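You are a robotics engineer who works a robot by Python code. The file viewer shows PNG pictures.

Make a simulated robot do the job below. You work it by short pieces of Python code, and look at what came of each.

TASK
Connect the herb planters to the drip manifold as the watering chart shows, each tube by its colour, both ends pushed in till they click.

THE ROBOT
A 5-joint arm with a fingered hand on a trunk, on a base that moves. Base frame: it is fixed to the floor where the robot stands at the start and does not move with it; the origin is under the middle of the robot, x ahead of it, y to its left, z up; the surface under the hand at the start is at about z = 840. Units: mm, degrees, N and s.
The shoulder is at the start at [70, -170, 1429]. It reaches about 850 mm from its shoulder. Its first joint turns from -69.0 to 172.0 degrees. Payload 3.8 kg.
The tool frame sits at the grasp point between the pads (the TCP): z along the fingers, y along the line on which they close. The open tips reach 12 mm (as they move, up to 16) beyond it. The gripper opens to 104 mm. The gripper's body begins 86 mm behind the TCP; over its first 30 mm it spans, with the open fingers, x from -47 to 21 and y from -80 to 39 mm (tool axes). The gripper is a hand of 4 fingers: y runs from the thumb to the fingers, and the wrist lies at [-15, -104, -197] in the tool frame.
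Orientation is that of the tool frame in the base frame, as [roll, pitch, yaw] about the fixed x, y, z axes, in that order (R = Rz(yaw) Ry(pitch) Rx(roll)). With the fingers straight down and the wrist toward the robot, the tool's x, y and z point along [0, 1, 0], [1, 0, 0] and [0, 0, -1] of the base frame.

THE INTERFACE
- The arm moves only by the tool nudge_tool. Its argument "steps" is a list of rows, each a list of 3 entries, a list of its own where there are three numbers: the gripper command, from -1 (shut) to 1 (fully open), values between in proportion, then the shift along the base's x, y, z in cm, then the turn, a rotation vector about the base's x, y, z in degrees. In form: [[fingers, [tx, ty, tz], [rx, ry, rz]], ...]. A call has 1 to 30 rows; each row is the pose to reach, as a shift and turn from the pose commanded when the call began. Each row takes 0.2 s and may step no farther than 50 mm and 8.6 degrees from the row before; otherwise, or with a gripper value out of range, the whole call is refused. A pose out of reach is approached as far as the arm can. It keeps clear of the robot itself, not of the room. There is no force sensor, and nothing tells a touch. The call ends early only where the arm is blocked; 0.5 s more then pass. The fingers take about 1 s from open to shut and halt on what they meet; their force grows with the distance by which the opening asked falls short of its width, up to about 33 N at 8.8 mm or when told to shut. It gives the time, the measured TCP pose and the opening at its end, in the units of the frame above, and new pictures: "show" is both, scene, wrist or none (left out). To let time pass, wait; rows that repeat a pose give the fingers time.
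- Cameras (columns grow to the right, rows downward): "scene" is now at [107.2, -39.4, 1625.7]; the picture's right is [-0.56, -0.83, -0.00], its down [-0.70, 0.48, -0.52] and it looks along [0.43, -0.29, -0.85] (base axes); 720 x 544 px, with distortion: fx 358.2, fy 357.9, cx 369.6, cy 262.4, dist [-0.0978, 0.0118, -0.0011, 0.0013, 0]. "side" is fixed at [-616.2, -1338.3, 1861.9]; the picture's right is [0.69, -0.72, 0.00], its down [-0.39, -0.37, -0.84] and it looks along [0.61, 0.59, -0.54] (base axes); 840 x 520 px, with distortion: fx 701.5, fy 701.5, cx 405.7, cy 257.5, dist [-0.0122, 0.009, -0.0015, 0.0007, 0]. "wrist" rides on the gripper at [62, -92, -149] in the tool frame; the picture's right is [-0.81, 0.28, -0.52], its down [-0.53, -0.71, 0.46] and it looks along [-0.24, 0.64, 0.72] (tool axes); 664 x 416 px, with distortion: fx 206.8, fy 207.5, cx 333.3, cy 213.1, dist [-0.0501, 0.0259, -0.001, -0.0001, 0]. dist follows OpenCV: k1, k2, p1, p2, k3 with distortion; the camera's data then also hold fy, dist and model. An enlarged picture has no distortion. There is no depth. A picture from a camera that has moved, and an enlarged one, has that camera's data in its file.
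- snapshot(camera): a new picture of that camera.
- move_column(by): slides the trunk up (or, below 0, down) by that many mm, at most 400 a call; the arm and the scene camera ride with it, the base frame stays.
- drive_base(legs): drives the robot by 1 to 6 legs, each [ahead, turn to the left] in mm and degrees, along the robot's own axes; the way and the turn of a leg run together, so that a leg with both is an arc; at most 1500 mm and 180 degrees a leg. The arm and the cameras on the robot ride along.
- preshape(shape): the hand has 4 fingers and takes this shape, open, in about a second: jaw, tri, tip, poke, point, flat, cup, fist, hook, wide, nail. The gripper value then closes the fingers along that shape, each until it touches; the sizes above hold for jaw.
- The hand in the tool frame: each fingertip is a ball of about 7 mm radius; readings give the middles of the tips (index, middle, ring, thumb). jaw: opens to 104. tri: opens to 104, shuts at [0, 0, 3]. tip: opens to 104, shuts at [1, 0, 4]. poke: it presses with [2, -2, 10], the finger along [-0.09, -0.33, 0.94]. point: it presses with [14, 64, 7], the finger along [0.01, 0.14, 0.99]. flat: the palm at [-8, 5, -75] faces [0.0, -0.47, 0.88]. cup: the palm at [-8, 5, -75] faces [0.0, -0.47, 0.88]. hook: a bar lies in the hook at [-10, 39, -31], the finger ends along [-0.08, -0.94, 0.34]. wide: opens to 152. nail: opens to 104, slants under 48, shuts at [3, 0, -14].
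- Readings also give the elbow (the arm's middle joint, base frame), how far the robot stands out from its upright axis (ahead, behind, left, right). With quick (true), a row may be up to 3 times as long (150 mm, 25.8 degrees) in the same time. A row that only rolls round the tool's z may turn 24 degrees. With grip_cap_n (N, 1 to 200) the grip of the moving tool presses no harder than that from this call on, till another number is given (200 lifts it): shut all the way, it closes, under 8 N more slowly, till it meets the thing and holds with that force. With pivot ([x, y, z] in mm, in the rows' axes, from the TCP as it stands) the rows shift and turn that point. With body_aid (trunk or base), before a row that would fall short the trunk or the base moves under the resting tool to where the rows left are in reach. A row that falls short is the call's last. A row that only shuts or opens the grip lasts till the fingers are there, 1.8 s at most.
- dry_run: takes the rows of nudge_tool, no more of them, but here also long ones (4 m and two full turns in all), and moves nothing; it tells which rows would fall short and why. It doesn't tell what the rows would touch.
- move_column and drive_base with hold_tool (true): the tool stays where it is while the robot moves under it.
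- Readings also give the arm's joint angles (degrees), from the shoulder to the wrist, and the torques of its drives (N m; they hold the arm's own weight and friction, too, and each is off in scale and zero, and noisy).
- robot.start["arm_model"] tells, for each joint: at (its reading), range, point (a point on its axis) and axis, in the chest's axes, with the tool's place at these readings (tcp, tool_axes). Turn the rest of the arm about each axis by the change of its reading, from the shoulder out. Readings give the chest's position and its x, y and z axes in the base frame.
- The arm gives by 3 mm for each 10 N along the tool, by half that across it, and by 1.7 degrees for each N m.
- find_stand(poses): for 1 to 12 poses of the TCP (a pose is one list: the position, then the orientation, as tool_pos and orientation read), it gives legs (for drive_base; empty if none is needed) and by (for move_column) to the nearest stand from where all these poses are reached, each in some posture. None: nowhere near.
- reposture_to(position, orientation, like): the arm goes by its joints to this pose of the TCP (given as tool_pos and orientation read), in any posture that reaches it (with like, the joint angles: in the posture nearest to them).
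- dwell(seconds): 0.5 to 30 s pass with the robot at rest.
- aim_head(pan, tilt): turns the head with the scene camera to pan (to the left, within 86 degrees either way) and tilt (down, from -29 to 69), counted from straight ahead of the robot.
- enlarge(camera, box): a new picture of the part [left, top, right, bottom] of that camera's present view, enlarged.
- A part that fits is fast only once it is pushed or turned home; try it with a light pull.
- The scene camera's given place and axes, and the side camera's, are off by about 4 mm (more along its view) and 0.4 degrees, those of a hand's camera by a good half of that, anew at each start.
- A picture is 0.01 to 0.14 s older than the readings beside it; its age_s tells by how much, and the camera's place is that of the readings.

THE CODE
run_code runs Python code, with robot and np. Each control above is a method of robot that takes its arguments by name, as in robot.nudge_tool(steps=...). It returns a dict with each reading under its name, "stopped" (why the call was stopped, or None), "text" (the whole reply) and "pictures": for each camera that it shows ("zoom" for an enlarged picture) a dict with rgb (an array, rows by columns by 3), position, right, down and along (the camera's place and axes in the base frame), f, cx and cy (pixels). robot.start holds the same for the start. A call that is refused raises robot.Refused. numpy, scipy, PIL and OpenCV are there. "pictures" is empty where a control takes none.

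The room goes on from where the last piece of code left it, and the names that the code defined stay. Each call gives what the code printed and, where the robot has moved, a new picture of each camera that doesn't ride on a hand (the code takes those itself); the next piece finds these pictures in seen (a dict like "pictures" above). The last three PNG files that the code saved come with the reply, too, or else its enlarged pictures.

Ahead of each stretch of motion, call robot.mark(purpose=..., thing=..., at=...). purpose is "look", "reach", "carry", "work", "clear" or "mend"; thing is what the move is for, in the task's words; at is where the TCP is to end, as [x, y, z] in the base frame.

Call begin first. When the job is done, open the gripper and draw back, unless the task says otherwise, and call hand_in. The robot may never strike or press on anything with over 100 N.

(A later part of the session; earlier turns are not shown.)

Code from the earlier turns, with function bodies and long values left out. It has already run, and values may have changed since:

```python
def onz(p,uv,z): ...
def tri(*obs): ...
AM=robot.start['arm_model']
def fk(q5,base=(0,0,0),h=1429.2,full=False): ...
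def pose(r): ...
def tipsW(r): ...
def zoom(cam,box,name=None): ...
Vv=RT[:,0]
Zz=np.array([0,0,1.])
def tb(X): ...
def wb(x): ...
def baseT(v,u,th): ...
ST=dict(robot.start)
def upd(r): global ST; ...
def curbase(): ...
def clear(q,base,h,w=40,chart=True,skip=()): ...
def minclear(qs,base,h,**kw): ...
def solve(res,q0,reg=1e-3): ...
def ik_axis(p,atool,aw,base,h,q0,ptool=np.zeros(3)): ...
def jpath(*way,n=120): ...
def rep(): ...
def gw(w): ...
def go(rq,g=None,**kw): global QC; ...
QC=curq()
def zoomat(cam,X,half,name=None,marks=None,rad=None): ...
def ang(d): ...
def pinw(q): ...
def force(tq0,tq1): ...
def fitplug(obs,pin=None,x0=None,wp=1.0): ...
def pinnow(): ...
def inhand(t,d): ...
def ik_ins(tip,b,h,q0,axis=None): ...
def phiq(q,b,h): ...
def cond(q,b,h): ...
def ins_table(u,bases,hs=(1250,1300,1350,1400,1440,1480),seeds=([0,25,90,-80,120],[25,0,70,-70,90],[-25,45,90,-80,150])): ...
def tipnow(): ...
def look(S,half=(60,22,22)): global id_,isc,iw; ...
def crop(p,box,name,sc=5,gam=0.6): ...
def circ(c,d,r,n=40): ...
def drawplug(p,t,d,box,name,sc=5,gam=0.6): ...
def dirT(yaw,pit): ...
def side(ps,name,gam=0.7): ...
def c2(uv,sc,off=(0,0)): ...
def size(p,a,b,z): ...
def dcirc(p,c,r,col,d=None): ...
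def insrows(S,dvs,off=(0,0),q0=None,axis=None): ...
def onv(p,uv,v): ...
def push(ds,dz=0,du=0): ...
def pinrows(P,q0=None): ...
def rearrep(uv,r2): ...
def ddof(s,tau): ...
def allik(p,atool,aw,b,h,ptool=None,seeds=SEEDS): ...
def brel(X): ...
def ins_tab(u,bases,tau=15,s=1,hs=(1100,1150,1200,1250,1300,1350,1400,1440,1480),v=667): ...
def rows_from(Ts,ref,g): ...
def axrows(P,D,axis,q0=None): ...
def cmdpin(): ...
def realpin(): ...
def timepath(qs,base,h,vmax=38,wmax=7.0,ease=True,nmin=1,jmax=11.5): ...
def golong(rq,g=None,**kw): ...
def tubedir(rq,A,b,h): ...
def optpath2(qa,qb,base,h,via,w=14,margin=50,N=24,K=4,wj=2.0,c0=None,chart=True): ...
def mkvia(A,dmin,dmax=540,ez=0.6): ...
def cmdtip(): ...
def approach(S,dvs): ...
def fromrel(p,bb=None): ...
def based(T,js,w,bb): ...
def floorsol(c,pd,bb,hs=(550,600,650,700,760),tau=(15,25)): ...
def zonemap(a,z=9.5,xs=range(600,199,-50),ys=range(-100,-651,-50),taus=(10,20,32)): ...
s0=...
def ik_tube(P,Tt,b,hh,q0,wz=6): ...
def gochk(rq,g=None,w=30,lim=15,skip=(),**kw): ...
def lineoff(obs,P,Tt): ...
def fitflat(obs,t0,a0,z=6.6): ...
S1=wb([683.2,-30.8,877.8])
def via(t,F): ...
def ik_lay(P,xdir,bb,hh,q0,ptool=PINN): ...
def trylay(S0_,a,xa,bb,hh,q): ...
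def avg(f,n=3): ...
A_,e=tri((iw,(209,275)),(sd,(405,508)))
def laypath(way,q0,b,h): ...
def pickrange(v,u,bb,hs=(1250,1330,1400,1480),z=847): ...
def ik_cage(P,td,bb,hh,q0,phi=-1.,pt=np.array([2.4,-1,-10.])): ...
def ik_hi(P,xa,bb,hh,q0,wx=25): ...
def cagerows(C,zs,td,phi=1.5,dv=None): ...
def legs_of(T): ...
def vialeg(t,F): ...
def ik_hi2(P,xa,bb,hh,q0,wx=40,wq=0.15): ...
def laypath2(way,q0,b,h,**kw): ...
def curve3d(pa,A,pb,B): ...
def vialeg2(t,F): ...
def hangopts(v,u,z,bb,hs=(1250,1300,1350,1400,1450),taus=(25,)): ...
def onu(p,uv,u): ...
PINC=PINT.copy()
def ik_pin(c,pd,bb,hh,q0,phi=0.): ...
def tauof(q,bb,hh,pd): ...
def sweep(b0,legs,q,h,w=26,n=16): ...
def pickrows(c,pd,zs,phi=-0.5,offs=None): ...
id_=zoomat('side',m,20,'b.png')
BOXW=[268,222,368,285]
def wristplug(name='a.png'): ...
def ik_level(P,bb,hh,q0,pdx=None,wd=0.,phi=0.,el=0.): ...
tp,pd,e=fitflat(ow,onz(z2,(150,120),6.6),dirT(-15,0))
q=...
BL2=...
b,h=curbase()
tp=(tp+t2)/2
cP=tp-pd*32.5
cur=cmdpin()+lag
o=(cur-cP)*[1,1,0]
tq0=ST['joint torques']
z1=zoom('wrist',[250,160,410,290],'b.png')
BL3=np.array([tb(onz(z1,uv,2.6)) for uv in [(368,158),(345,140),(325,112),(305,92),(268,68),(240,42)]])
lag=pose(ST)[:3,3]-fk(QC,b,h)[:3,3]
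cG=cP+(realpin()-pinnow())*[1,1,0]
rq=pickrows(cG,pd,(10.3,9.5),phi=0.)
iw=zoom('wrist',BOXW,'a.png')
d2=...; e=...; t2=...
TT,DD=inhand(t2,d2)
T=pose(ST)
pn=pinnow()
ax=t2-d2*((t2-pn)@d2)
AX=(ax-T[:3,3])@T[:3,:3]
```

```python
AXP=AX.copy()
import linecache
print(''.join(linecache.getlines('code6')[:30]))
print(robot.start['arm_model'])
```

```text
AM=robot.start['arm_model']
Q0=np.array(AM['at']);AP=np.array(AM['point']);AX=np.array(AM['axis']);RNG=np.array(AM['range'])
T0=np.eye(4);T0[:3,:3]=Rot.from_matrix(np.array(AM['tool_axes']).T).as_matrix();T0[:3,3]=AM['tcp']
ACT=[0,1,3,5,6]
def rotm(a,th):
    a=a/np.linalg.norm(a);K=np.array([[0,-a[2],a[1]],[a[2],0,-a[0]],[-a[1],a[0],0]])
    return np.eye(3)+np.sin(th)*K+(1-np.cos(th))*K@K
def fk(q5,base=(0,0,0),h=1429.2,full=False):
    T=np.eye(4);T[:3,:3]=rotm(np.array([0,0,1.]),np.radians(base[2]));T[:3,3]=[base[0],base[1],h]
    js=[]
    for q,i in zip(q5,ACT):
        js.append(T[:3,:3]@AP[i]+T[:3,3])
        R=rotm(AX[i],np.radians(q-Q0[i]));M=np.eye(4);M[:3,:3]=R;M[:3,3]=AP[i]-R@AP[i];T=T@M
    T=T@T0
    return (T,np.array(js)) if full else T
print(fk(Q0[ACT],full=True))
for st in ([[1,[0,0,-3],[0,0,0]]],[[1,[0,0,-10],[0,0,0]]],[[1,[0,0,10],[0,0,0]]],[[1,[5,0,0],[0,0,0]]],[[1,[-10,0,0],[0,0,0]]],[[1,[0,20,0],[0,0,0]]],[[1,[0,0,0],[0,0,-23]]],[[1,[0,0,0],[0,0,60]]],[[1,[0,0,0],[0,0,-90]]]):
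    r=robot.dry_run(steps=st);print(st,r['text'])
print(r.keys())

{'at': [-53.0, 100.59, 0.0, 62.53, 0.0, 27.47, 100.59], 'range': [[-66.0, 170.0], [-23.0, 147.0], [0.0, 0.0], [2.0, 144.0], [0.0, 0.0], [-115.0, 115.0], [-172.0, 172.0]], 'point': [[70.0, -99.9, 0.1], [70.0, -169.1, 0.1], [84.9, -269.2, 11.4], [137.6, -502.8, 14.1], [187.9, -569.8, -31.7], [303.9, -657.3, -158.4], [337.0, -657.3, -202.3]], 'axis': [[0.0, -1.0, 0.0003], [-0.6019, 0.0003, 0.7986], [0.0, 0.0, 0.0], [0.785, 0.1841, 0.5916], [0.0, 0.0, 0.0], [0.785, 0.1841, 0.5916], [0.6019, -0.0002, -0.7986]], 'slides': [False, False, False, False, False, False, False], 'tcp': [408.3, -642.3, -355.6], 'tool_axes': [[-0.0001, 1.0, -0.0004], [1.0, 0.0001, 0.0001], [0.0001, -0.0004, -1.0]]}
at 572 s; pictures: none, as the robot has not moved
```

```python
AX=np.array(AM['axis']);rep()
lag=pose(ST)[:3,3]-fk(QC,b,h)[:3,3]
def ik_ax(P,q0,pdx,b,h):
    def res(q):
        T=fk(q,b,h);return np.r_[3*(T[:3,3]+T[:3,:3]@AXP-P),100*T[2,1],100*(T[:3,:3]@DD)[2],5*T[:3,1]@pdx]
    return solve(res,np.array(q0,float))
A_=np.array([270.8,-340.3]);s0=tb(ax)[:2];q=QC;rq=[]
for f,z in [(0,11),(0.08,17),(0.35,21),(0.7,21),(0.94,20),(1,17),(1,13),(1,10.8)]:
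    q,e=ik_ax(wb([*(s0+(A_-s0)*f),z])-lag,q,d2,b,h);rq.append(q);T=fk(q,b,h)
    print(q.round(1),'e %.1f dir %.0f'%(e,ang(T[:3,:3]@DD)))
rq=np.array(rq)
```

```text
t 572.0 tcp(tab) [ 264.8 -257.9   12.5] w 10.7 q [-25.5  46.5  65.7 -51.  151. ] base(tab) [-149.4  298.2] th 20.23 h 600.6 | fk err [1.8 0.2 0.5] [-0.1 -0.  -0.2]
[-27.5  47.5  66.6 -47.9 150.2] e 0.0 dir -8
[-29.9  49.3  66.8 -44.1 149.8] e 0.3 dir -4
[-31.   51.1  61.9 -34.9 147.5] e 0.8 dir 1
[-28.6  51.5  51.4 -21.9 141.9] e 1.4 dir 7
[-24.3  50.9  41.5 -12.7 136.5] e 2.4 dir 10
[-21.9  50.1  38.4 -12.2 135.6] e 2.8 dir 9
[-20.4  49.5  37.2 -12.8 135.2] e 2.7 dir 7
[-19.5  49.1  36.4 -13.2 135. ] e 2.6 dir 7
at 572 s; pictures: none, as the robot has not moved
```

```python
A_=np.array([256.0,-321.7]);q=QC;rq=[]
for f,z in [(0,11),(0.1,16),(0.45,19),(0.85,19),(1,17),(1,13),(1,10.8)]:
    q,e=ik_ax(wb([*(s0+(A_-s0)*f),z])-lag,q,d2,b,h);rq.append(q);T=fk(q,b,h)
    print(q.round(1),'e %.1f dir %.0f'%(e,ang(T[:3,:3]@DD)))
rq=np.array(rq)
robot.mark(purpose='mend',thing='orange plug: seat it deeper in the pinch on the lying blue tube',at=fk(rq[-1],b,h)[:3,3].round().tolist())
go(rq);tq1=ST['joint torques'];print(tb(tipsW(ST))[[0,3]].round(1),ST['fingertips'],tq1)
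iw=zoom('wrist',BOXW,'a.png');z1=zoom('wrist',[250,180,410,330],'b.png')
```

```text
[-27.5  47.5  66.6 -47.9 150.2] e 0.0 dir -8
[-29.8  49.   66.8 -44.6 150.1] e 0.3 dir -5
[-31.4  50.7  62.5 -36.5 148.9] e 0.7 dir -1
[-30.7  51.3  55.1 -27.4 146.3] e 1.0 dir 3
[-29.3  51.   51.1 -23.6 144.5] e 1.1 dir 4
[-27.9  50.3  49.9 -23.8 143.9] e 1.0 dir 3
[-27.2  49.9  49.2 -24.  143.6] e 0.9 dir 2
t 573.9 tcp(tab) [ 254.7 -323.8   17.5] w 8.8 q [-28.   50.3  50.1 -24.3 143.5] base(tab) [-149.4  298.3] th 20.23 h 600.7 | fk err [0.8 1.  0. ] [-0.  -0.  -0.1]
  q-QC [-0.8  0.4  0.9 -0.3 -0.1] lag(tab) [-1.4 -0.4  2. ]
[[ 257.6 -334.6   14.8]
 [ 256.7 -311.8   15. ]] [[1.4, 10.8, 3.8], [-7.6, -3.3, -55.4], [-25.1, -6.2, -63.1], [0.6, -12.0, 3.0]] [-1.23, 16.04, -0.02, -0.1, 0.07, -0.38, 0.06]
at 574 s; pictures: scene, side, a.png, b.png
```

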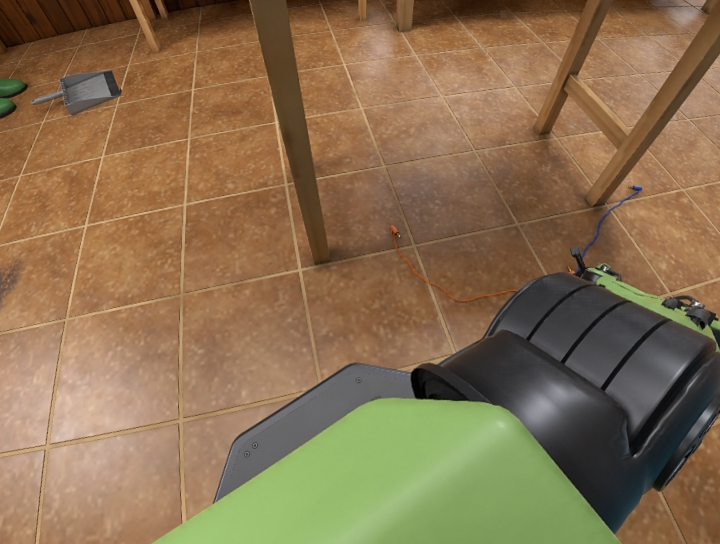

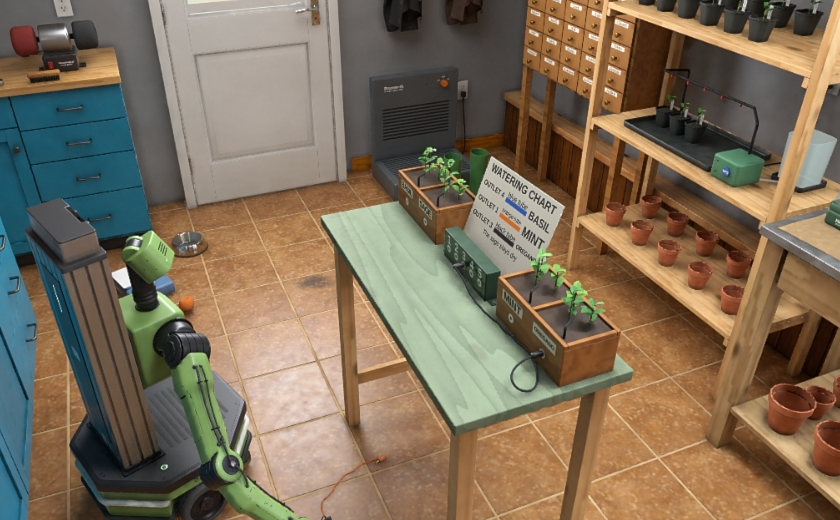

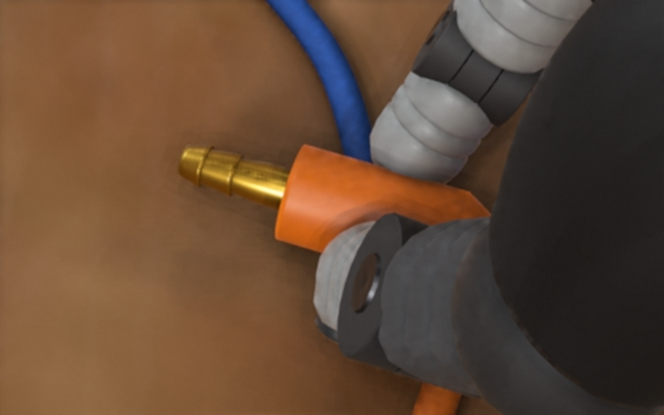

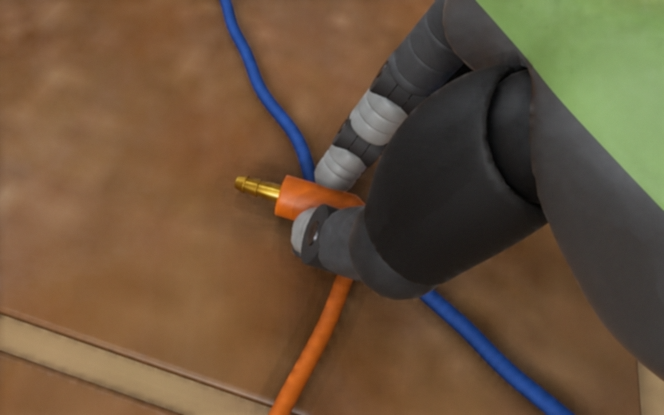

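```python
B4=np.array([tb(onz(iw,uv,2.6)) for uv in [(285,2),(322,45),(345,100),(356,155)]]+[tb(onz(z1,uv,2.6)) for uv in [(425,295),(460,322),(500,368)]]);print(B4[:,:2].round(1))
t4,d4,e=fitflat([(iw,'tip',(182,160)),(iw,'front',(290,191)),(iw,'side',(305,146)),(iw,'side',(468,190)),(iw,'side',(276,238)),(iw,'side',(318,251))],realpin()+dirT(2,0)*32,dirT(2,0),z=11.6);print(tb(t4).round(1),ang(d4),e)
inhand(t4,d4);print('axis under pinch',tb(t4-d4*32.5).round(1),'pin',tb(pinnow()).round(1))
```

```text
[[ 287.  -358.5]
 [ 278.7 -352.4]
 [ 272.  -343.7]
 [ 267.4 -334.9]
 [ 219.8 -306.7]
 [ 207.7 -301.8]
 [ 194.3 -292.1]]
[ 289.1 -320.5   11.6] 1.403948135836593 0.0852036112258289
tip in tool [28.2 -3.6 20.4] tau 26.1 yaw -1.8 grip behind tip 32.0 axis off pinch [-1.5 -2.   2.9]
axis under pinch [ 256.6 -321.2   11.6] pin [ 257.1 -323.2   14.9]
at 574 s; pictures: none, as the robot has not moved
```

```python
q=QC;rq=[]
for z in (9,7.2,5.8):
    q,e=ik_ax(wb([*A_,z])-lag,q,d2,b,h);rq.append(q)
go(np.array(rq));print(tb(tipsW(ST))[[0,3]].round(1),ST['fingertips'],'F',tb(force(tq1,ST['joint torques'])).round(1))
iw=zoom('wrist',BOXW,'a.png')
```

```text
t 574.9 tcp(tab) [ 257.  -323.5   14.7] w 8.5 q [-26.1  49.5  48.5 -25.  142.8] base(tab) [-149.5  298.5] th 20.24 h 600.7 | fk err [-0.6  0.8 -1.2] [ 0.   0.  -0.1]
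  q-QC [-0.7  0.5  0.8 -0.5 -0.2] lag(tab) [-0.2 -1.2  2.9]
[[ 259.6 -334.5   12. ]
 [ 258.2 -311.6   12. ]] [[1.4, 10.8, 3.8], [-7.6, -3.3, -55.4], [-25.1, -6.2, -63.1], [-0.4, -12.0, 2.7]] F [-3.3  4.3 13.6]
at 575 s; pictures: scene, side, a.png
```

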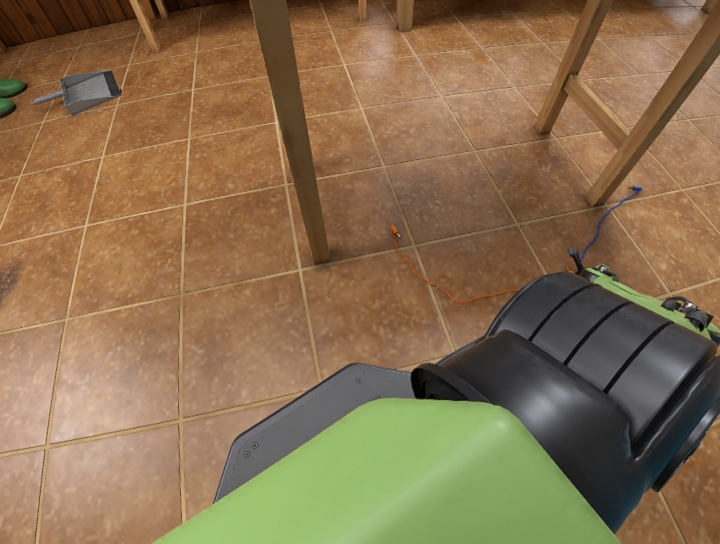

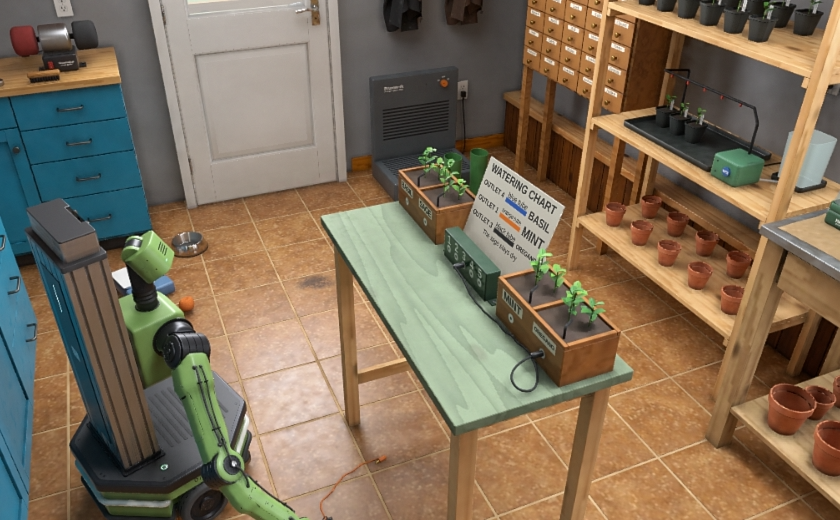

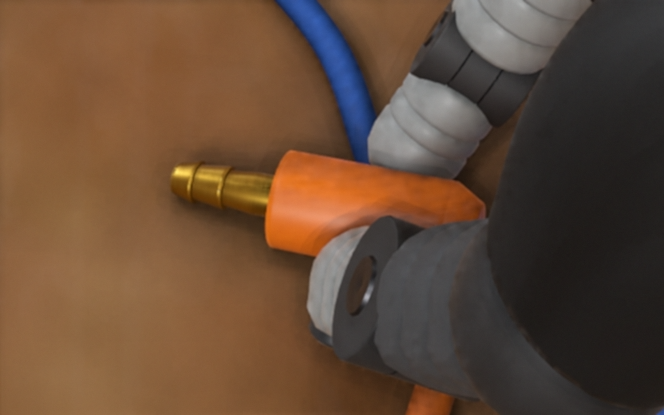

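```python
q,e=ik_ax(wb([*A_,5.2])-lag,QC,d2,b,h)
go(np.array([QC,q,q]),g=-1,grip_cap_n=1.5);print(tb(tipsW(ST))[[0,3]].round(1),ST['fingertips'],'F',tb(force(tq1,ST['joint torques'])).round(1))
iw=zoom('wrist',BOXW,'a.png')
```

```text
t 578.8 tcp(tab) [ 256.1 -323.9   13.2] w 8.3 q [-26.   49.4  48.4 -24.9 142.7] base(tab) [-149.5  298.4] th 20.23 h 600.7 | fk err [ 0.5  1.4 -0.5] [-0.   0.1 -0. ]
  q-QC [-0.8  0.5  0.9 -0.3 -0.2] lag(tab) [-0.3 -0.6  2.7]
[[ 258.7 -334.9   10.5]
 [ 258.7 -310.1   11. ]] [[1.4, 10.8, 3.8], [-8.2, -2.6, -51.8], [-24.6, -6.0, -59.9], [1.0, -13.9, 2.8]] F [ 2.4 -1.  -0.9]
at 579 s; pictures: scene, side, a.png
```

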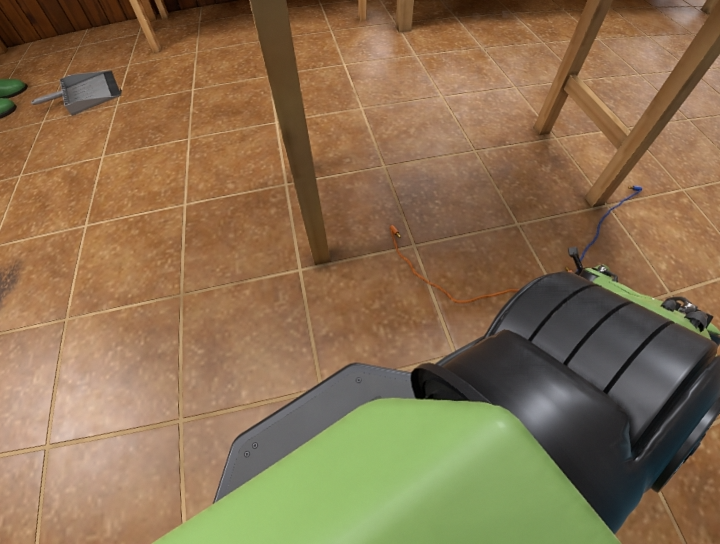

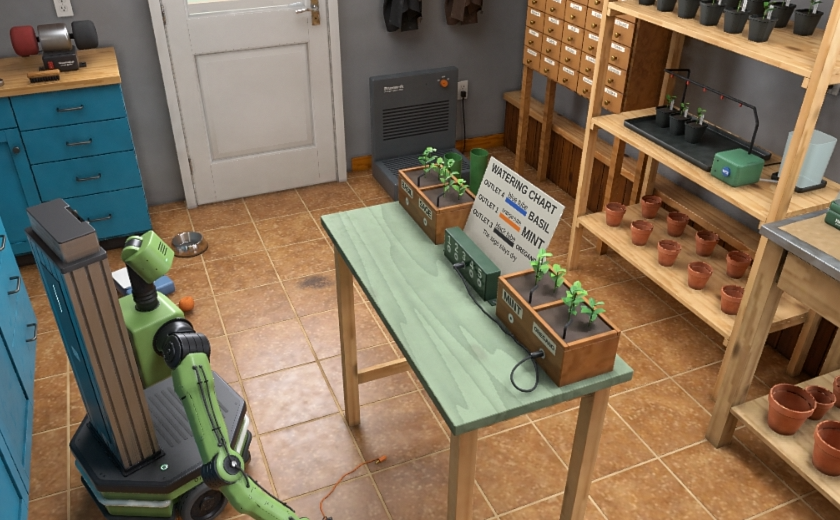

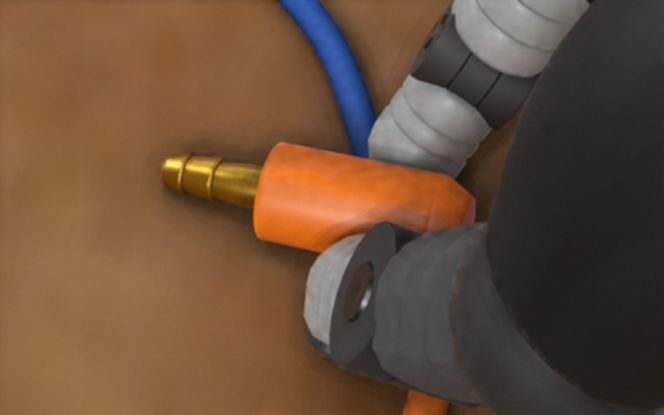

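```python
rq=[QC];q=QC
for z in (8,14,24,36,48):
    q,e=ik_ax(wb([A_[0]+0.3*(z-8),A_[1]+0.5*(z-8),z])-lag,q,d2,b,h);rq.append(q)
go(np.array(rq),g=-1,grip_cap_n=9);print(tb(tipsW(ST))[[0,3]].round(1),ST['fingertips'])
iw=wristplug('a.png')
```

```text
t 580.3 tcp(tab) [ 268.6 -303.6   54.7] w 8.6 q [-39.2  57.3  64.7 -28.5 150.4] base(tab) [-149.4  298.2] th 20.23 h 600.6 | fk err [ 0.7  1.3 -0.1] [-0.2  0.   0. ]
  q-QC [-0.5  0.4  0.7 -0.7 -0.5] lag(tab) [0.1 0.4 1.9]
[[ 272.6 -314.1   52. ]
 [ 269.3 -291.2   51.7]] [[1.4, 10.8, 3.8], [-7.2, -3.2, -55.6], [-25.4, -5.6, -62.9], [0.4, -12.3, 3.4]]
barb box [166, 162, 100, 42, 2684] centre [219.  182.8]
at 580 s; pictures: scene, side, a.png
```

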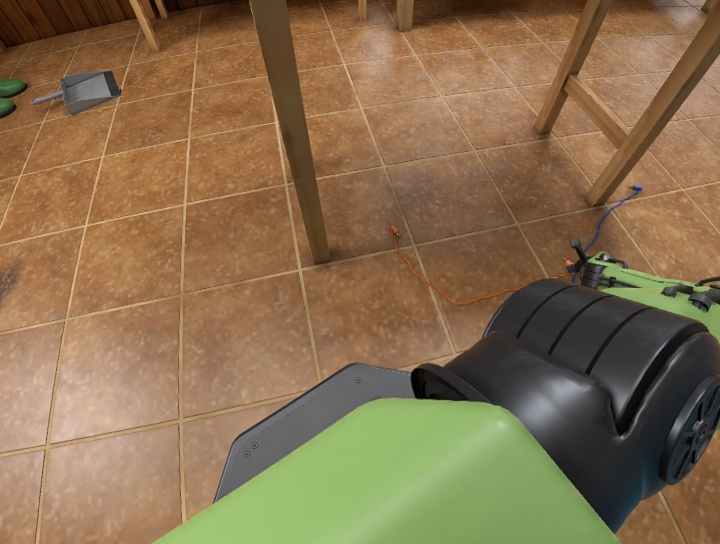

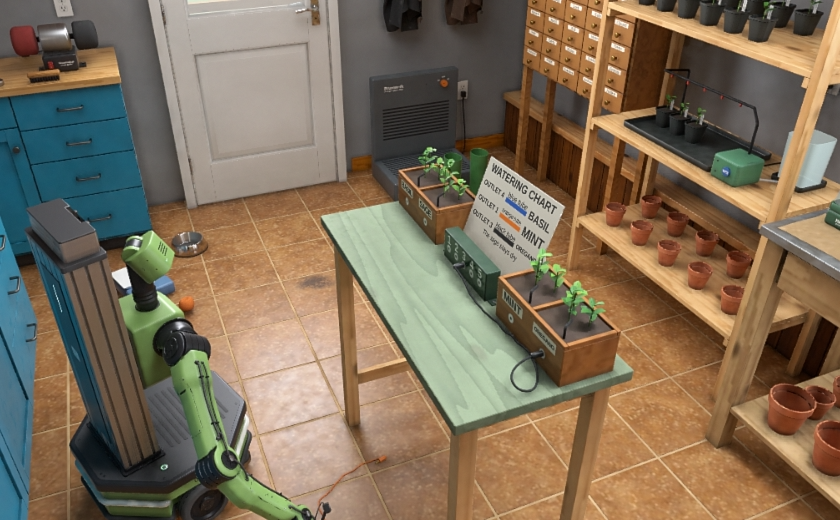

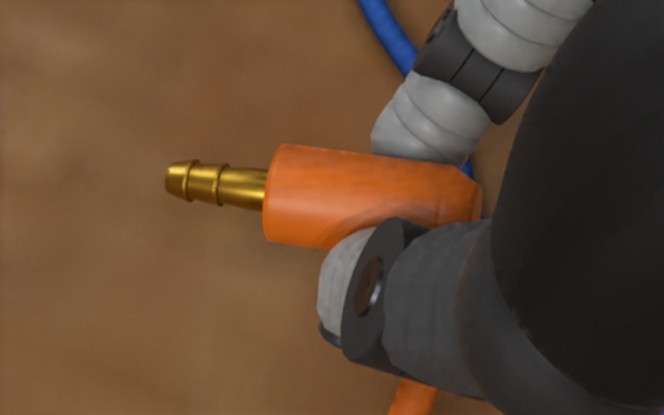

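```python
isc=zoomat('scene',pinnow()+dirT(0,-10)*12,16,'b.png')
ow=[(iw,'tip',(167,178)),(iw,'front',(275,193)),(iw,'side',(283,145)),(iw,'side',(452,166)),(iw,'side',(268,241)),(iw,'side',(328,250))]
t3,d3,e=fitplug(ow,pinnow(),(tipnow(),pose(ST)[:3,:3]@ddof(1,38)),wp=0.5);print(e);inhand(t3,d3)
```

```text
0.15107198433854274
tip in tool [26.7 -4.  24.7] tau 38.4 yaw -4.1 grip behind tip 33.5 axis off pinch [-0.4 -0.9  0.3]
at 580 s; pictures: b.png
```

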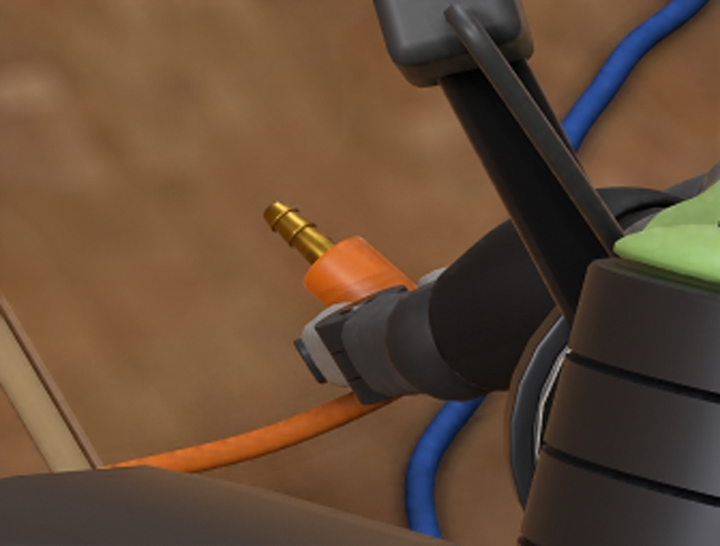

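```python
TT,DD=inhand(t3,d3)
def ins_tab2(u,bases,hs=(1100,1150,1200,1250,1300,1350,1400),v=668):
    for bb in bases:
        bq=baseT(*bb);o=[]
        for hh in hs:
            for q in allik(wb([v,u,877]),DD,Vv,bq,hh,seeds=([0,25,90,-80,120],[25,30,70,-70,110],[-25,45,90,-80,150],[40,40,50,-50,90])):
                if np.all(np.abs(q[3:])<[112,168]):
                    c=clear(q,bq,hh,w=14);o.append('   h%d phi %d q %s cond %s  tab %s pl %s'%(hh,phiq(q,bq,hh),q.round().astype(int),cond(q,bq,hh)[0],c['table'],min(c[k] for k in c if k!='table')))
        print(bb);print('\n'.join(o))
ins_tab2(-31,[(-149,298,20.2),(-90,320,20.2),(-30,342,20.2),(-60,300,10),(-20,260,12)])
```

```text
tip in tool [26.7 -4.  24.7] tau 38.4 yaw -4.1 grip behind tip 33.5 axis off pinch [-0.4 -0.9  0.3]
(-149, 298, 20.2)
   h1100 phi -18 q [ 54  37  55 -83 107] cond 0.45  tab (27, 7) pl (7, 7)
   h1150 phi -18 q [ 50  36  52 -77 109] cond 0.46  tab (27, 7) pl (7, 7)
   h1200 phi -19 q [ 48  35  45 -69 111] cond 0.53  tab (27, 7) pl (7, 7)
   h1250 phi -20 q [ 49  34  34 -59 112] cond 0.75  tab (26, 7) pl (7, 7)
(-90, 320, 20.2)
   h1100 phi -8 q [ 38  43  78 -92 110] cond 0.29  tab (30, 7) pl (7, 7)
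   h1150 phi -9 q [ 34  42  75 -86 113] cond 0.29  tab (30, 7) pl (7, 7)
   h1200 phi -10 q [ 31  40  70 -80 116] cond 0.29  tab (29, 7) pl (7, 7)
   h1250 phi -12 q [ 29  38  64 -72 118] cond 0.31  tab (29, 7) pl (7, 7)
   h1300 phi -14 q [ 30  36  54 -63 119] cond 0.36  tab (28, 7) pl (7, 7)
   h1350 phi -17 q [ 33  34  40 -51 119] cond 0.5  tab (27, 7) pl (7, 7)
(-30, 342, 20.2)
   h1100 phi 1 q [ 23  51  95 -98 115] cond 0.31  tab (30, 10) pl (7, 7)
   h1150 phi 0 q [ 19  49  92 -92 119] cond 0.31  tab (30, 10) pl (7, 7)
   h1200 phi -2 q [ 16  46  87 -85 122] cond 0.3  tab (31, 10) pl (7, 7)
   h1250 phi -5 q [ 14  44  81 -78 125] cond 0.29  tab (30, 7) pl (7, 7)
   h1300 phi -8 q [ 14  41  73 -70 126] cond 0.28  tab (30, 7) pl (7, 7)
   h1350 phi -12 q [ 15  38  63 -60 127] cond 0.26  tab (29, 7) pl (7, 7)
   h1400 phi -15 q [ 19  35  50 -49 126] cond 0.34  tab (28, 7) pl (7, 7)
(-60, 300, 10)
   h1100 phi -19 q [ 45  29  80 -97 107] cond 0.28  tab (27, 7) pl (7, 7)
   h1150 phi -19 q [ 40  28  78 -91 109] cond 0.28  tab (27, 7) pl (7, 7)
   h1200 phi -20 q [ 36  27  74 -84 111] cond 0.29  tab (27, 7) pl (7, 7)
   h1250 phi -21 q [ 34  26  68 -76 113] cond 0.3  tab (26, 7) pl (7, 7)
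   h1300 phi -22 q [ 33  25  59 -67 114] cond 0.33  tab (26, 7) pl (7, 7)
   h1350 phi -24 q [ 35  23  47 -56 115] cond 0.42  tab (26, 7) pl (7, 7)
   h1400 phi -26 q [ 42  22  24 -40 113] cond 1.1  tab (25, 7) pl (7, 7)
(-20, 260, 12)
   h1100 phi -18 q [  37   30   96 -107  111] cond 0.25  tab (27, 7) pl (7, 7)
   h1150 phi -18 q [  31   29   93 -100  114] cond 0.24  tab (27, 7) pl (7, 7)
   h1200 phi -19 q [ 27  28  90 -92 117] cond 0.24  tab (27, 7) pl (7, 7)
   h1250 phi -20 q [ 24  27  84 -85 119] cond 0.24  tab (26, 7) pl (7, 7)
   h1300 phi -22 q [ 23  26  77 -76 120] cond 0.25  tab (26, 7) pl (7, 7)
   h1350 phi -24 q [ 22  24  68 -67 121] cond 0.27  tab (26, 7) pl (7, 7)
   h1400 phi -26 q [ 24  22  56 -56 122] cond 0.32  tab (25, 7) pl (7, 7)
at 580 s; pictures: none, as the robot has not moved
```

```python
b,h=curbase()
qc,e=ik_axis(wb([300,-100,255]),DD,dirT(0,8),b,h,[-20,55,110,-90,140],PINC);T,js=fk(qc,b,h,True);print(qc.round(),e,phiq(qc,b,h),based(T,js,14,b)[0].min(),min(clear(qc,b,x,w=14)['table'] for x in np.arange(600,1260,20)))
qs=optpath2(QC,qc,b,h,via,w=14);print([(tb(fk(q,b,h)[:3,3]).round().tolist(),round(np.degrees(np.arcsin((fk(q,b,h)[:3,:3]@DD)[2]))),round(phiq(q,b,h))) for q in qs[::20]],min(based(*fk(q,b,h,True),14,b)[0].min() for q in qs))
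```

```text
[ -41.   72.  128. -105.  171.] 32.15129690936095 11.501253630719596 135.503523347624 (116, 10)
[([269.0, -302.0, 53.0], -12, 0), ([283.0, -269.0, 77.0], -12, 3), ([295.0, -234.0, 106.0], -13, 7), ([303.0, -198.0, 141.0], -11, 10), ([307.0, -161.0, 178.0], -9, 12), ([310.0, -126.0, 218.0], -6, 14)] 133.3798109034645
at 580 s; pictures: none, as the robot has not moved
```

```python
def res(q):
    T=fk(q,b,h);return np.r_[T[:3,3]+T[:3,:3]@PINC-wb([315,-90,215]),150*((T[:3,:3]@DD)[2]-0.05),20*(T[:3,:3]@DD-Vv),3*max(0,q[4]-150),3*max(0,-100-q[3]),3*max(0,-45-q[0])]
qc,e=solve(res,np.array([-35,60,120,-90,150.]));T,js=fk(qc,b,h,True)
print(qc.round(),tb(T[:3,3]).round(),'dir %.0f el %.0f phi %.0f'%(ang(T[:3,:3]@DD),np.degrees((T[:3,:3]@DD)[2]),phiq(qc,b,h)),based(T,js,14,b)[0].min(),min(clear(qc,b,x,w=14)['table'] for x in np.arange(600,1260,20)))
qs=optpath2(QC,qc,b,h,via,w=14)
robot.mark(purpose='carry',thing='orange tube: first plug to outlet 1',at=(S1-Vv*45).round().tolist())
gochk(timepath(qs,b,h,vmax=30),w=14)
iw=wristplug('a.png')
```

```text
[ -30.   59.  121. -102.  155.] [321. -88. 216.] dir -6 el -6 phi 8 129.34732673330058 (96, 4)
t 583.0 tcp(tab) [320.6 -89.6 217.1] w 6.8 q [ -29.9   59.3  120.8 -101.7  154. ] base(tab) [-149.4  298.2] th 20.23 h 600.6 | fk err [0.5 0.9 0.7] [-0.1  0.  -0. ]
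  q-QC [-0.3  0.4  0.2 -0.2 -0.6] lag(tab) [-0.6 -0.7  1.4]
barb box [164, 167, 99, 40, 2195] centre [220.2 187.3]
at 583 s; pictures: scene, side, a.png
```

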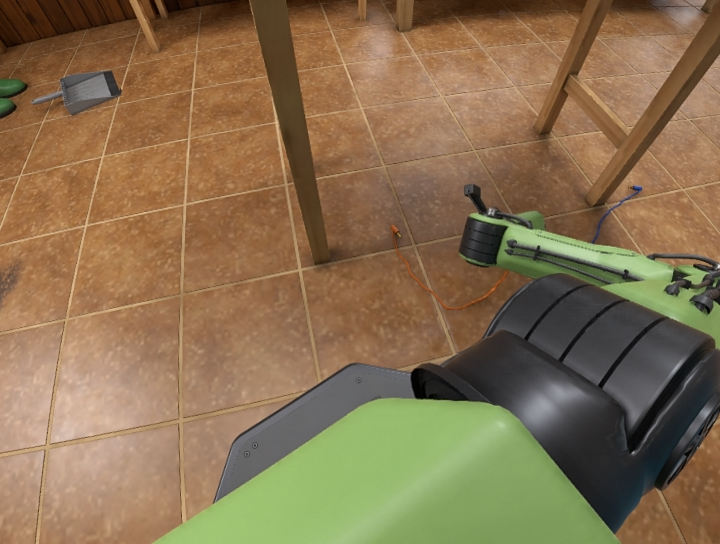

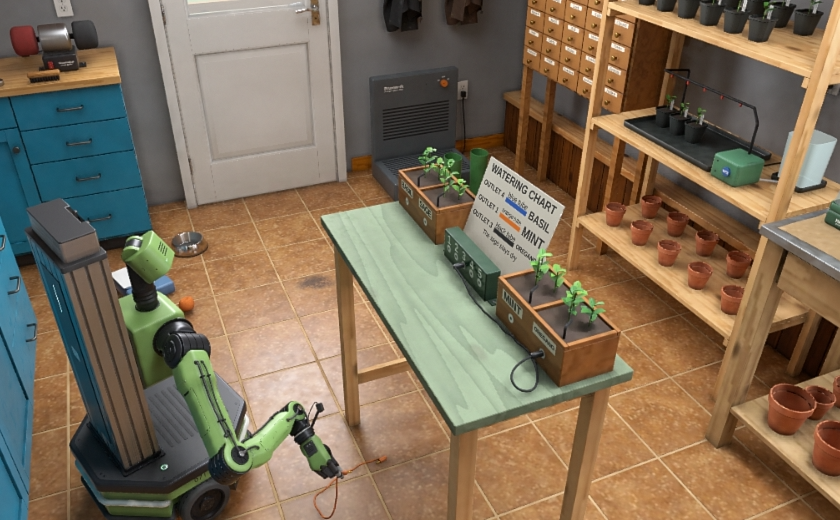

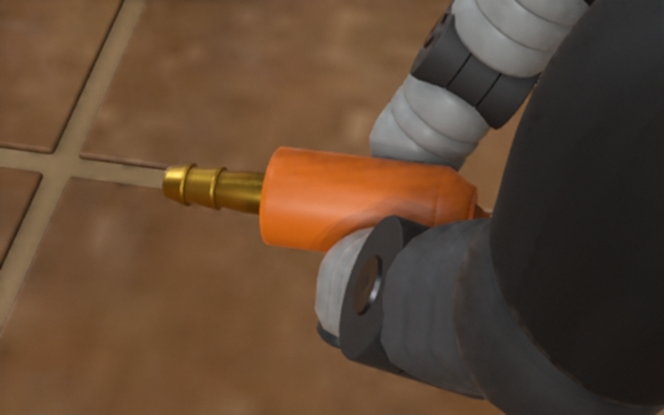

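```python
upd(robot.move_column(by=400));rep();iw=wristplug('a.png');print(ST['fingertips'])
```

```text
t 587.9 tcp(tab) [320.5 -89.8 617.3] w 7.0 q [ -30.    59.5  121.  -101.9  154.1] base(tab) [-150.1  298.1] th 20.23 h 999.8 | fk err [-0.1  1.2  1. ] [-0.  -0.2  0.1]
barb box [163, 166, 100, 41, 2637] centre [214.4 186.1]
[[0.8, 12.0, 3.9], [-7.8, -3.2, -57.4], [-24.5, -4.7, -62.6], [0.1, -12.7, 2.5]]
at 588 s; pictures: scene, side, a.png
```

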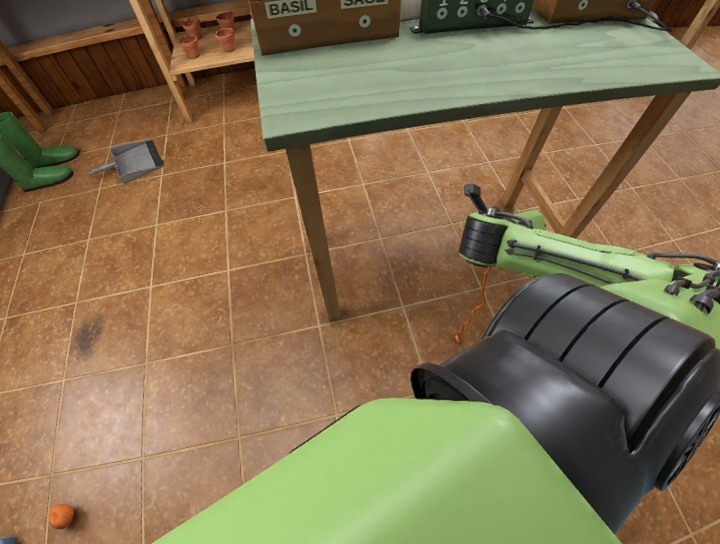

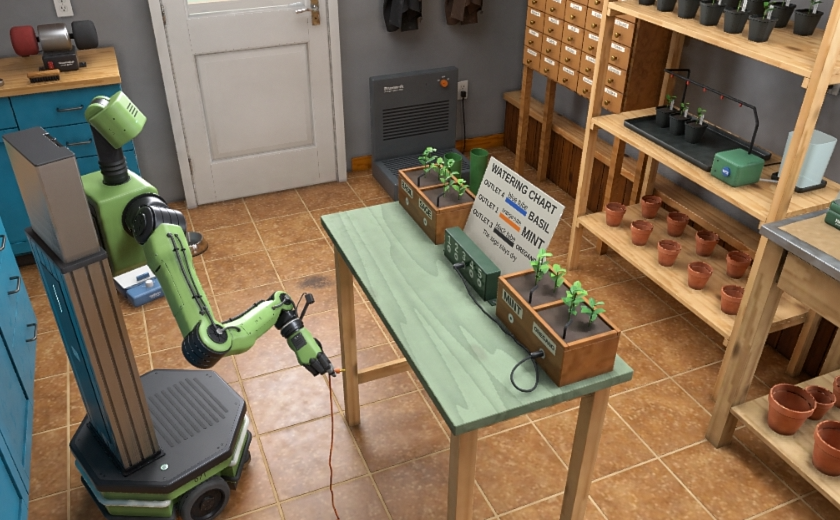

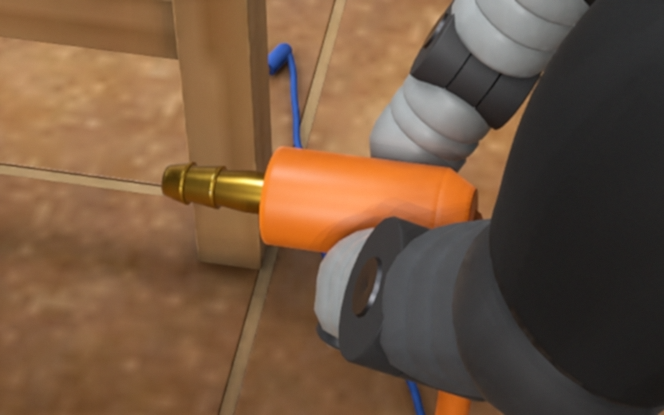

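```python
upd(robot.move_column(by=290));upd(robot.drive_base(legs=[[105,0]]));rep()
b,h=curbase()
qa,e=ik_ins(S1-Vv*28,b,h,[20,40,75,-72,122]);print(qa.round(),e,phiq(qa,b,h))
qm,e=ik_ins(S1-Vv*85+Zz*8,b,h,qa);print(qm.round(),e)
qs=jpath(QC,qm,qa);print(minclear(qs,b,h,w=14));print([tb(fk(q,b,h)[:3,3]).round().tolist() for q in qs[::20]])
iw=wristplug('a.png')
```

```text
t 597.0 tcp(tab) [419.6 -53.2 907. ] w 6.0 q [ -29.8   59.3  121.  -101.9  153.9] base(tab) [-51.  334.3] th 20.24 h 1290.0 | fk err [0.4 1.7 1.2] [-0.   0.1  0. ]
[  8.  43.  83. -75. 130.] 8.174942081554411e-06 -7.306963052979234
[ -5.  48.  97. -81. 138.] 1.0151873904169788e-05
{'table': (31, 7), 'plR': (228, 6), 'plL': (87, 10), 'man': (53, 7), 'plantsR': (255, 6), 'plantsL': (99, 4), 'legR': (431, 11), 'legL': (246, 1), 'barR': (783, 11), 'barL': (701, 10), 'chart': (140, 7)}
[[420.0, -52.0, 906.0], [458.0, -43.0, 898.0], [495.0, -38.0, 894.0], [530.0, -35.0, 891.0], [563.0, -32.0, 888.0], [593.0, -32.0, 885.0]]
barb box [164, 163, 97, 47, 2068] centre [211.9 188.8]
at 597 s; pictures: scene, side, a.png
```

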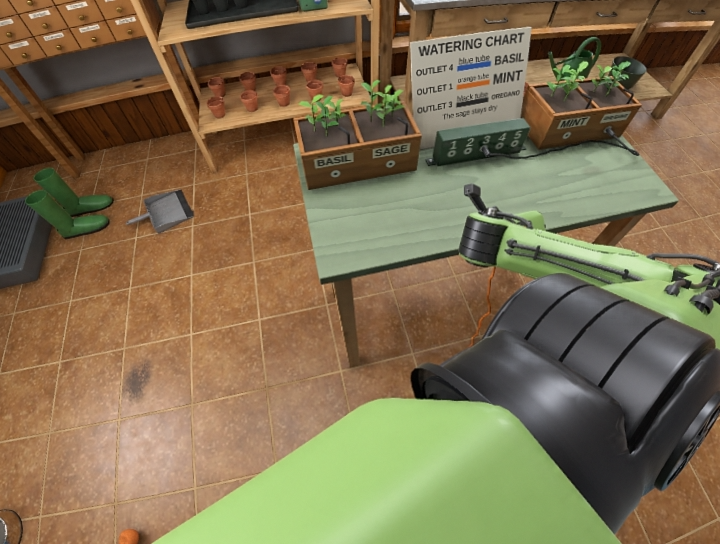

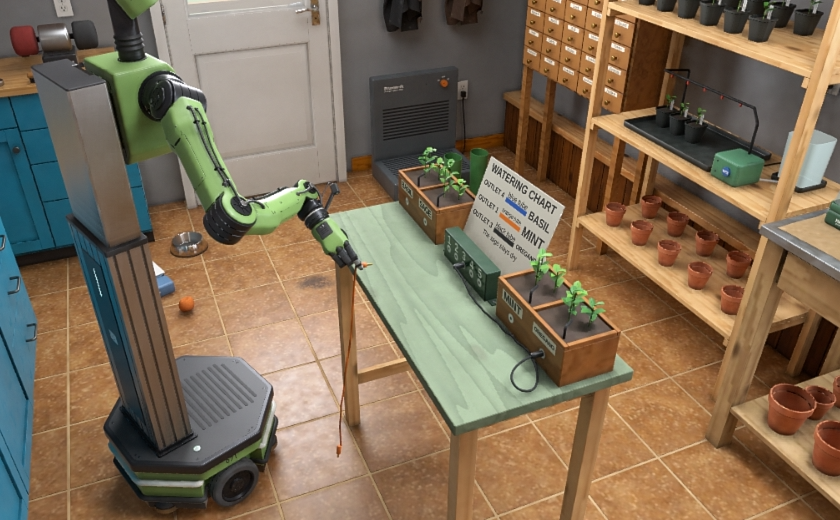

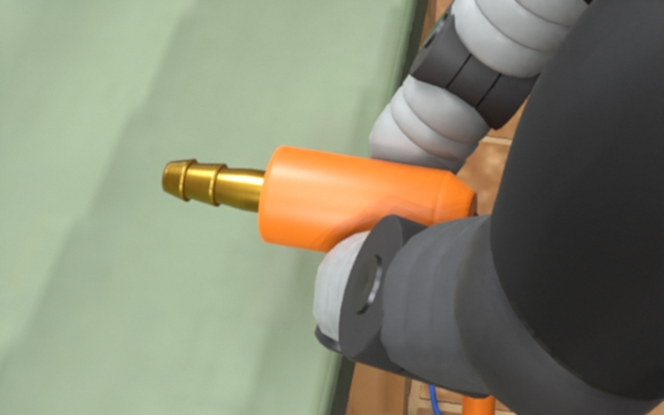

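```python
gochk(timepath(qs,b,h,vmax=30),w=14)
look(S1,(70,26,30))
```

```text
t 602.8 tcp(tab) [619.3 -34.3 883.2] w 8.1 q [  7.9  42.9  83.4 -75.6 128.4] base(tab) [-49.2 334. ] th 20.23 h 1288.9 | fk err [ 1.6  2.  -1.7] [-0.  -0.1 -0.1]
  q-QC [-0.1  0.1  0.6 -0.4 -1.1] lag(tab) [-0.5  1.1  2.2]
pred tip/socket px  wrist [[398.0, 210.0], [275.0, 202.0]] side [[353.0, 275.0], [493.0, 251.0]] scene [[389.0, 314.0], [335.0, 237.0]]
at 605 s; pictures: scene, side, a.png, b.png, c.png
```

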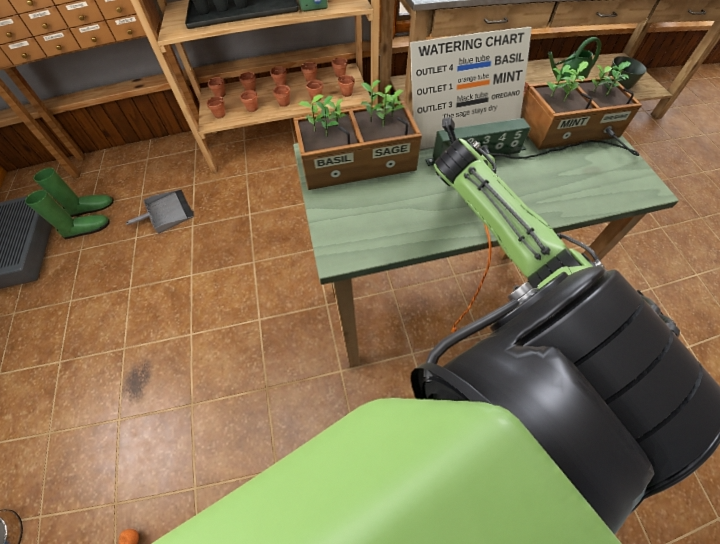

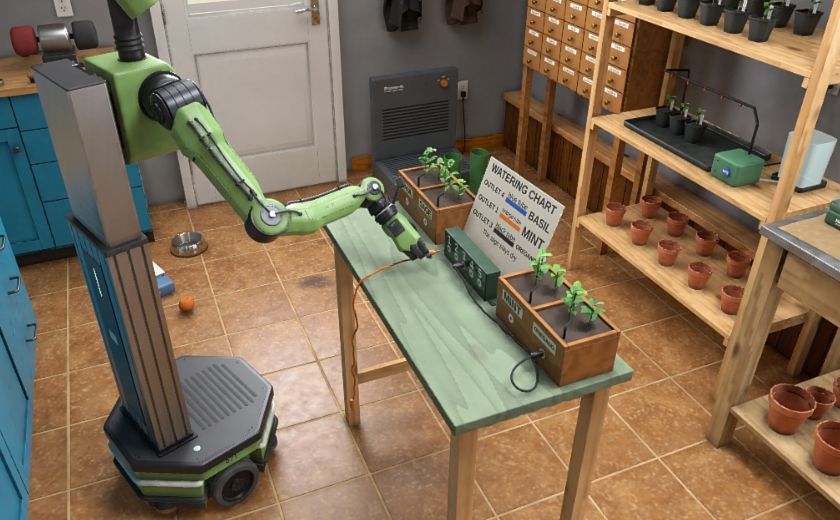

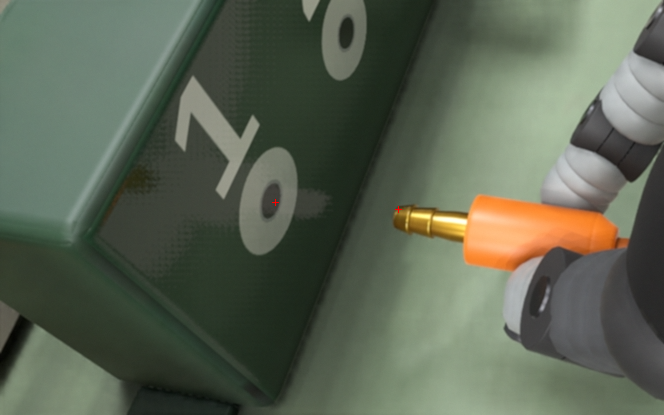

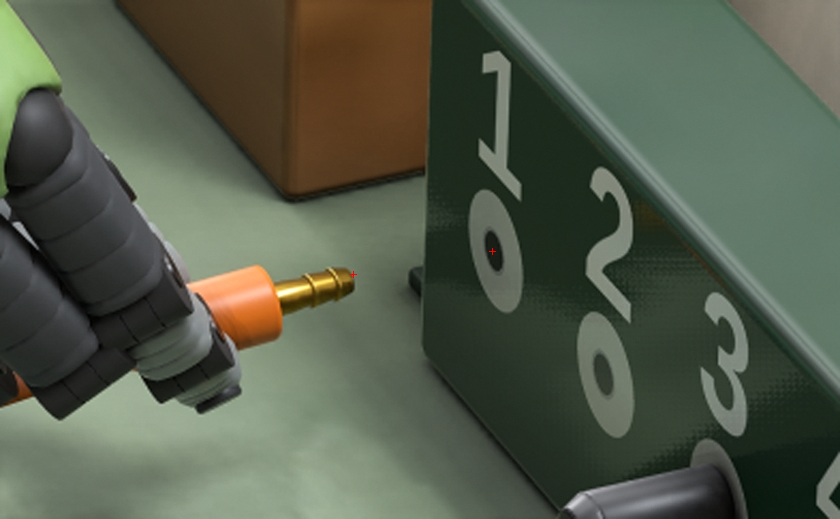

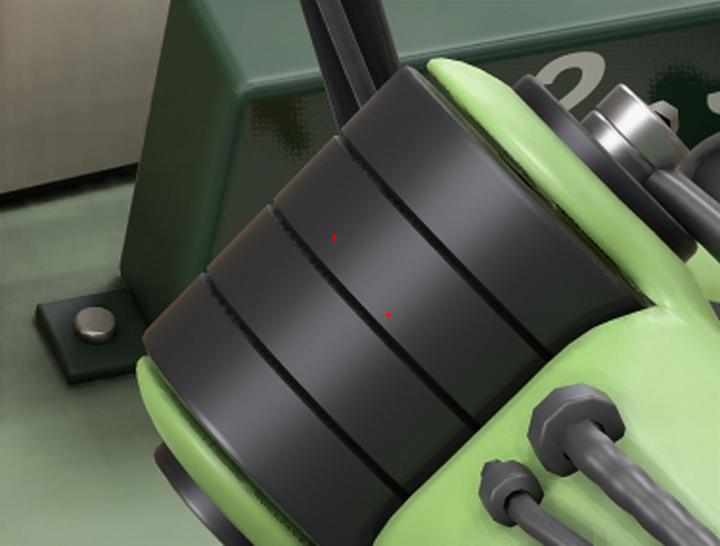

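```python
Sx,e1=tri((iw,(269.5,201)),(id_,(495,251)));Tx,e2=tri((iw,(395,217)),(id_,(354,280)))
print('hole',tb(Sx).round(1),e1,'tip',tb(Tx).round(1),e2,'diff',tb(Sx-Tx).round(1))
ow=[(iw,'tip',(395,217)),(iw,'front',(473,228)),(iw,'side',(481,195)),(iw,'side',(598,212)),(iw,'side',(467,263)),(iw,'side',(512,270))]
os_=[(id_,'tip',(354,280)),(id_,'front',(273,300)),(id_,'side',(258,266)),(id_,'side',(274,338)),(id_,'side',(195,284)),(id_,'side',(240,348))]
t3,d3,e=fitplug(ow+os_,None,(Tx,Vv));print(tb(t3).round(1),tb(d3).round(3),e);tt,dd=inhand(t3,d3)
```

```text
hole [684.  -30.7 877.9] [0.4, 0.4] tip [656.5 -31.1 878.6] [0.1, 0.1] diff [27.5  0.4 -0.7]
[656.6 -31.1 878.7] [1. 0. 0.] 0.13342339938011522
tip in tool [26.3 -4.8 26.5] tau 35.9 yaw -4.4 grip behind tip 34.7 axis off pinch [-2.  -2.1  2.4]
at 605 s; pictures: none, as the robot has not moved
```

```python
TT,DD=tt,dd
robot.mark(purpose='work',thing='orange tube: push its plug into outlet 1',at=(Sx-Vv*18).round().tolist())
go(approach(Sx,(-21,-12,-6,-4)))
look(Sx,(50,18,30))
```

```text
t 605.8 tcp(tab) [641.5 -32.4 883. ] w 8.1 q [ 14.9  41.   76.1 -75.1 122.5] base(tab) [-49.1 333.9] th 20.23 h 1288.9 | fk err [ 1.7 -0.9 -0.4] [-0.1  0.   0. ]
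  q-QC [-0.3  0.3  0.7 -0.3 -1. ] lag(tab) [-0.8  0.2  2.5]
pred tip/socket px  wrist [[354.0, 214.0], [319.0, 195.0]] side [[403.0, 264.0], [435.0, 257.0]] scene [[357.0, 286.0], [356.0, 264.0]]
at 607 s; pictures: scene, side, a.png, b.png, c.png
```

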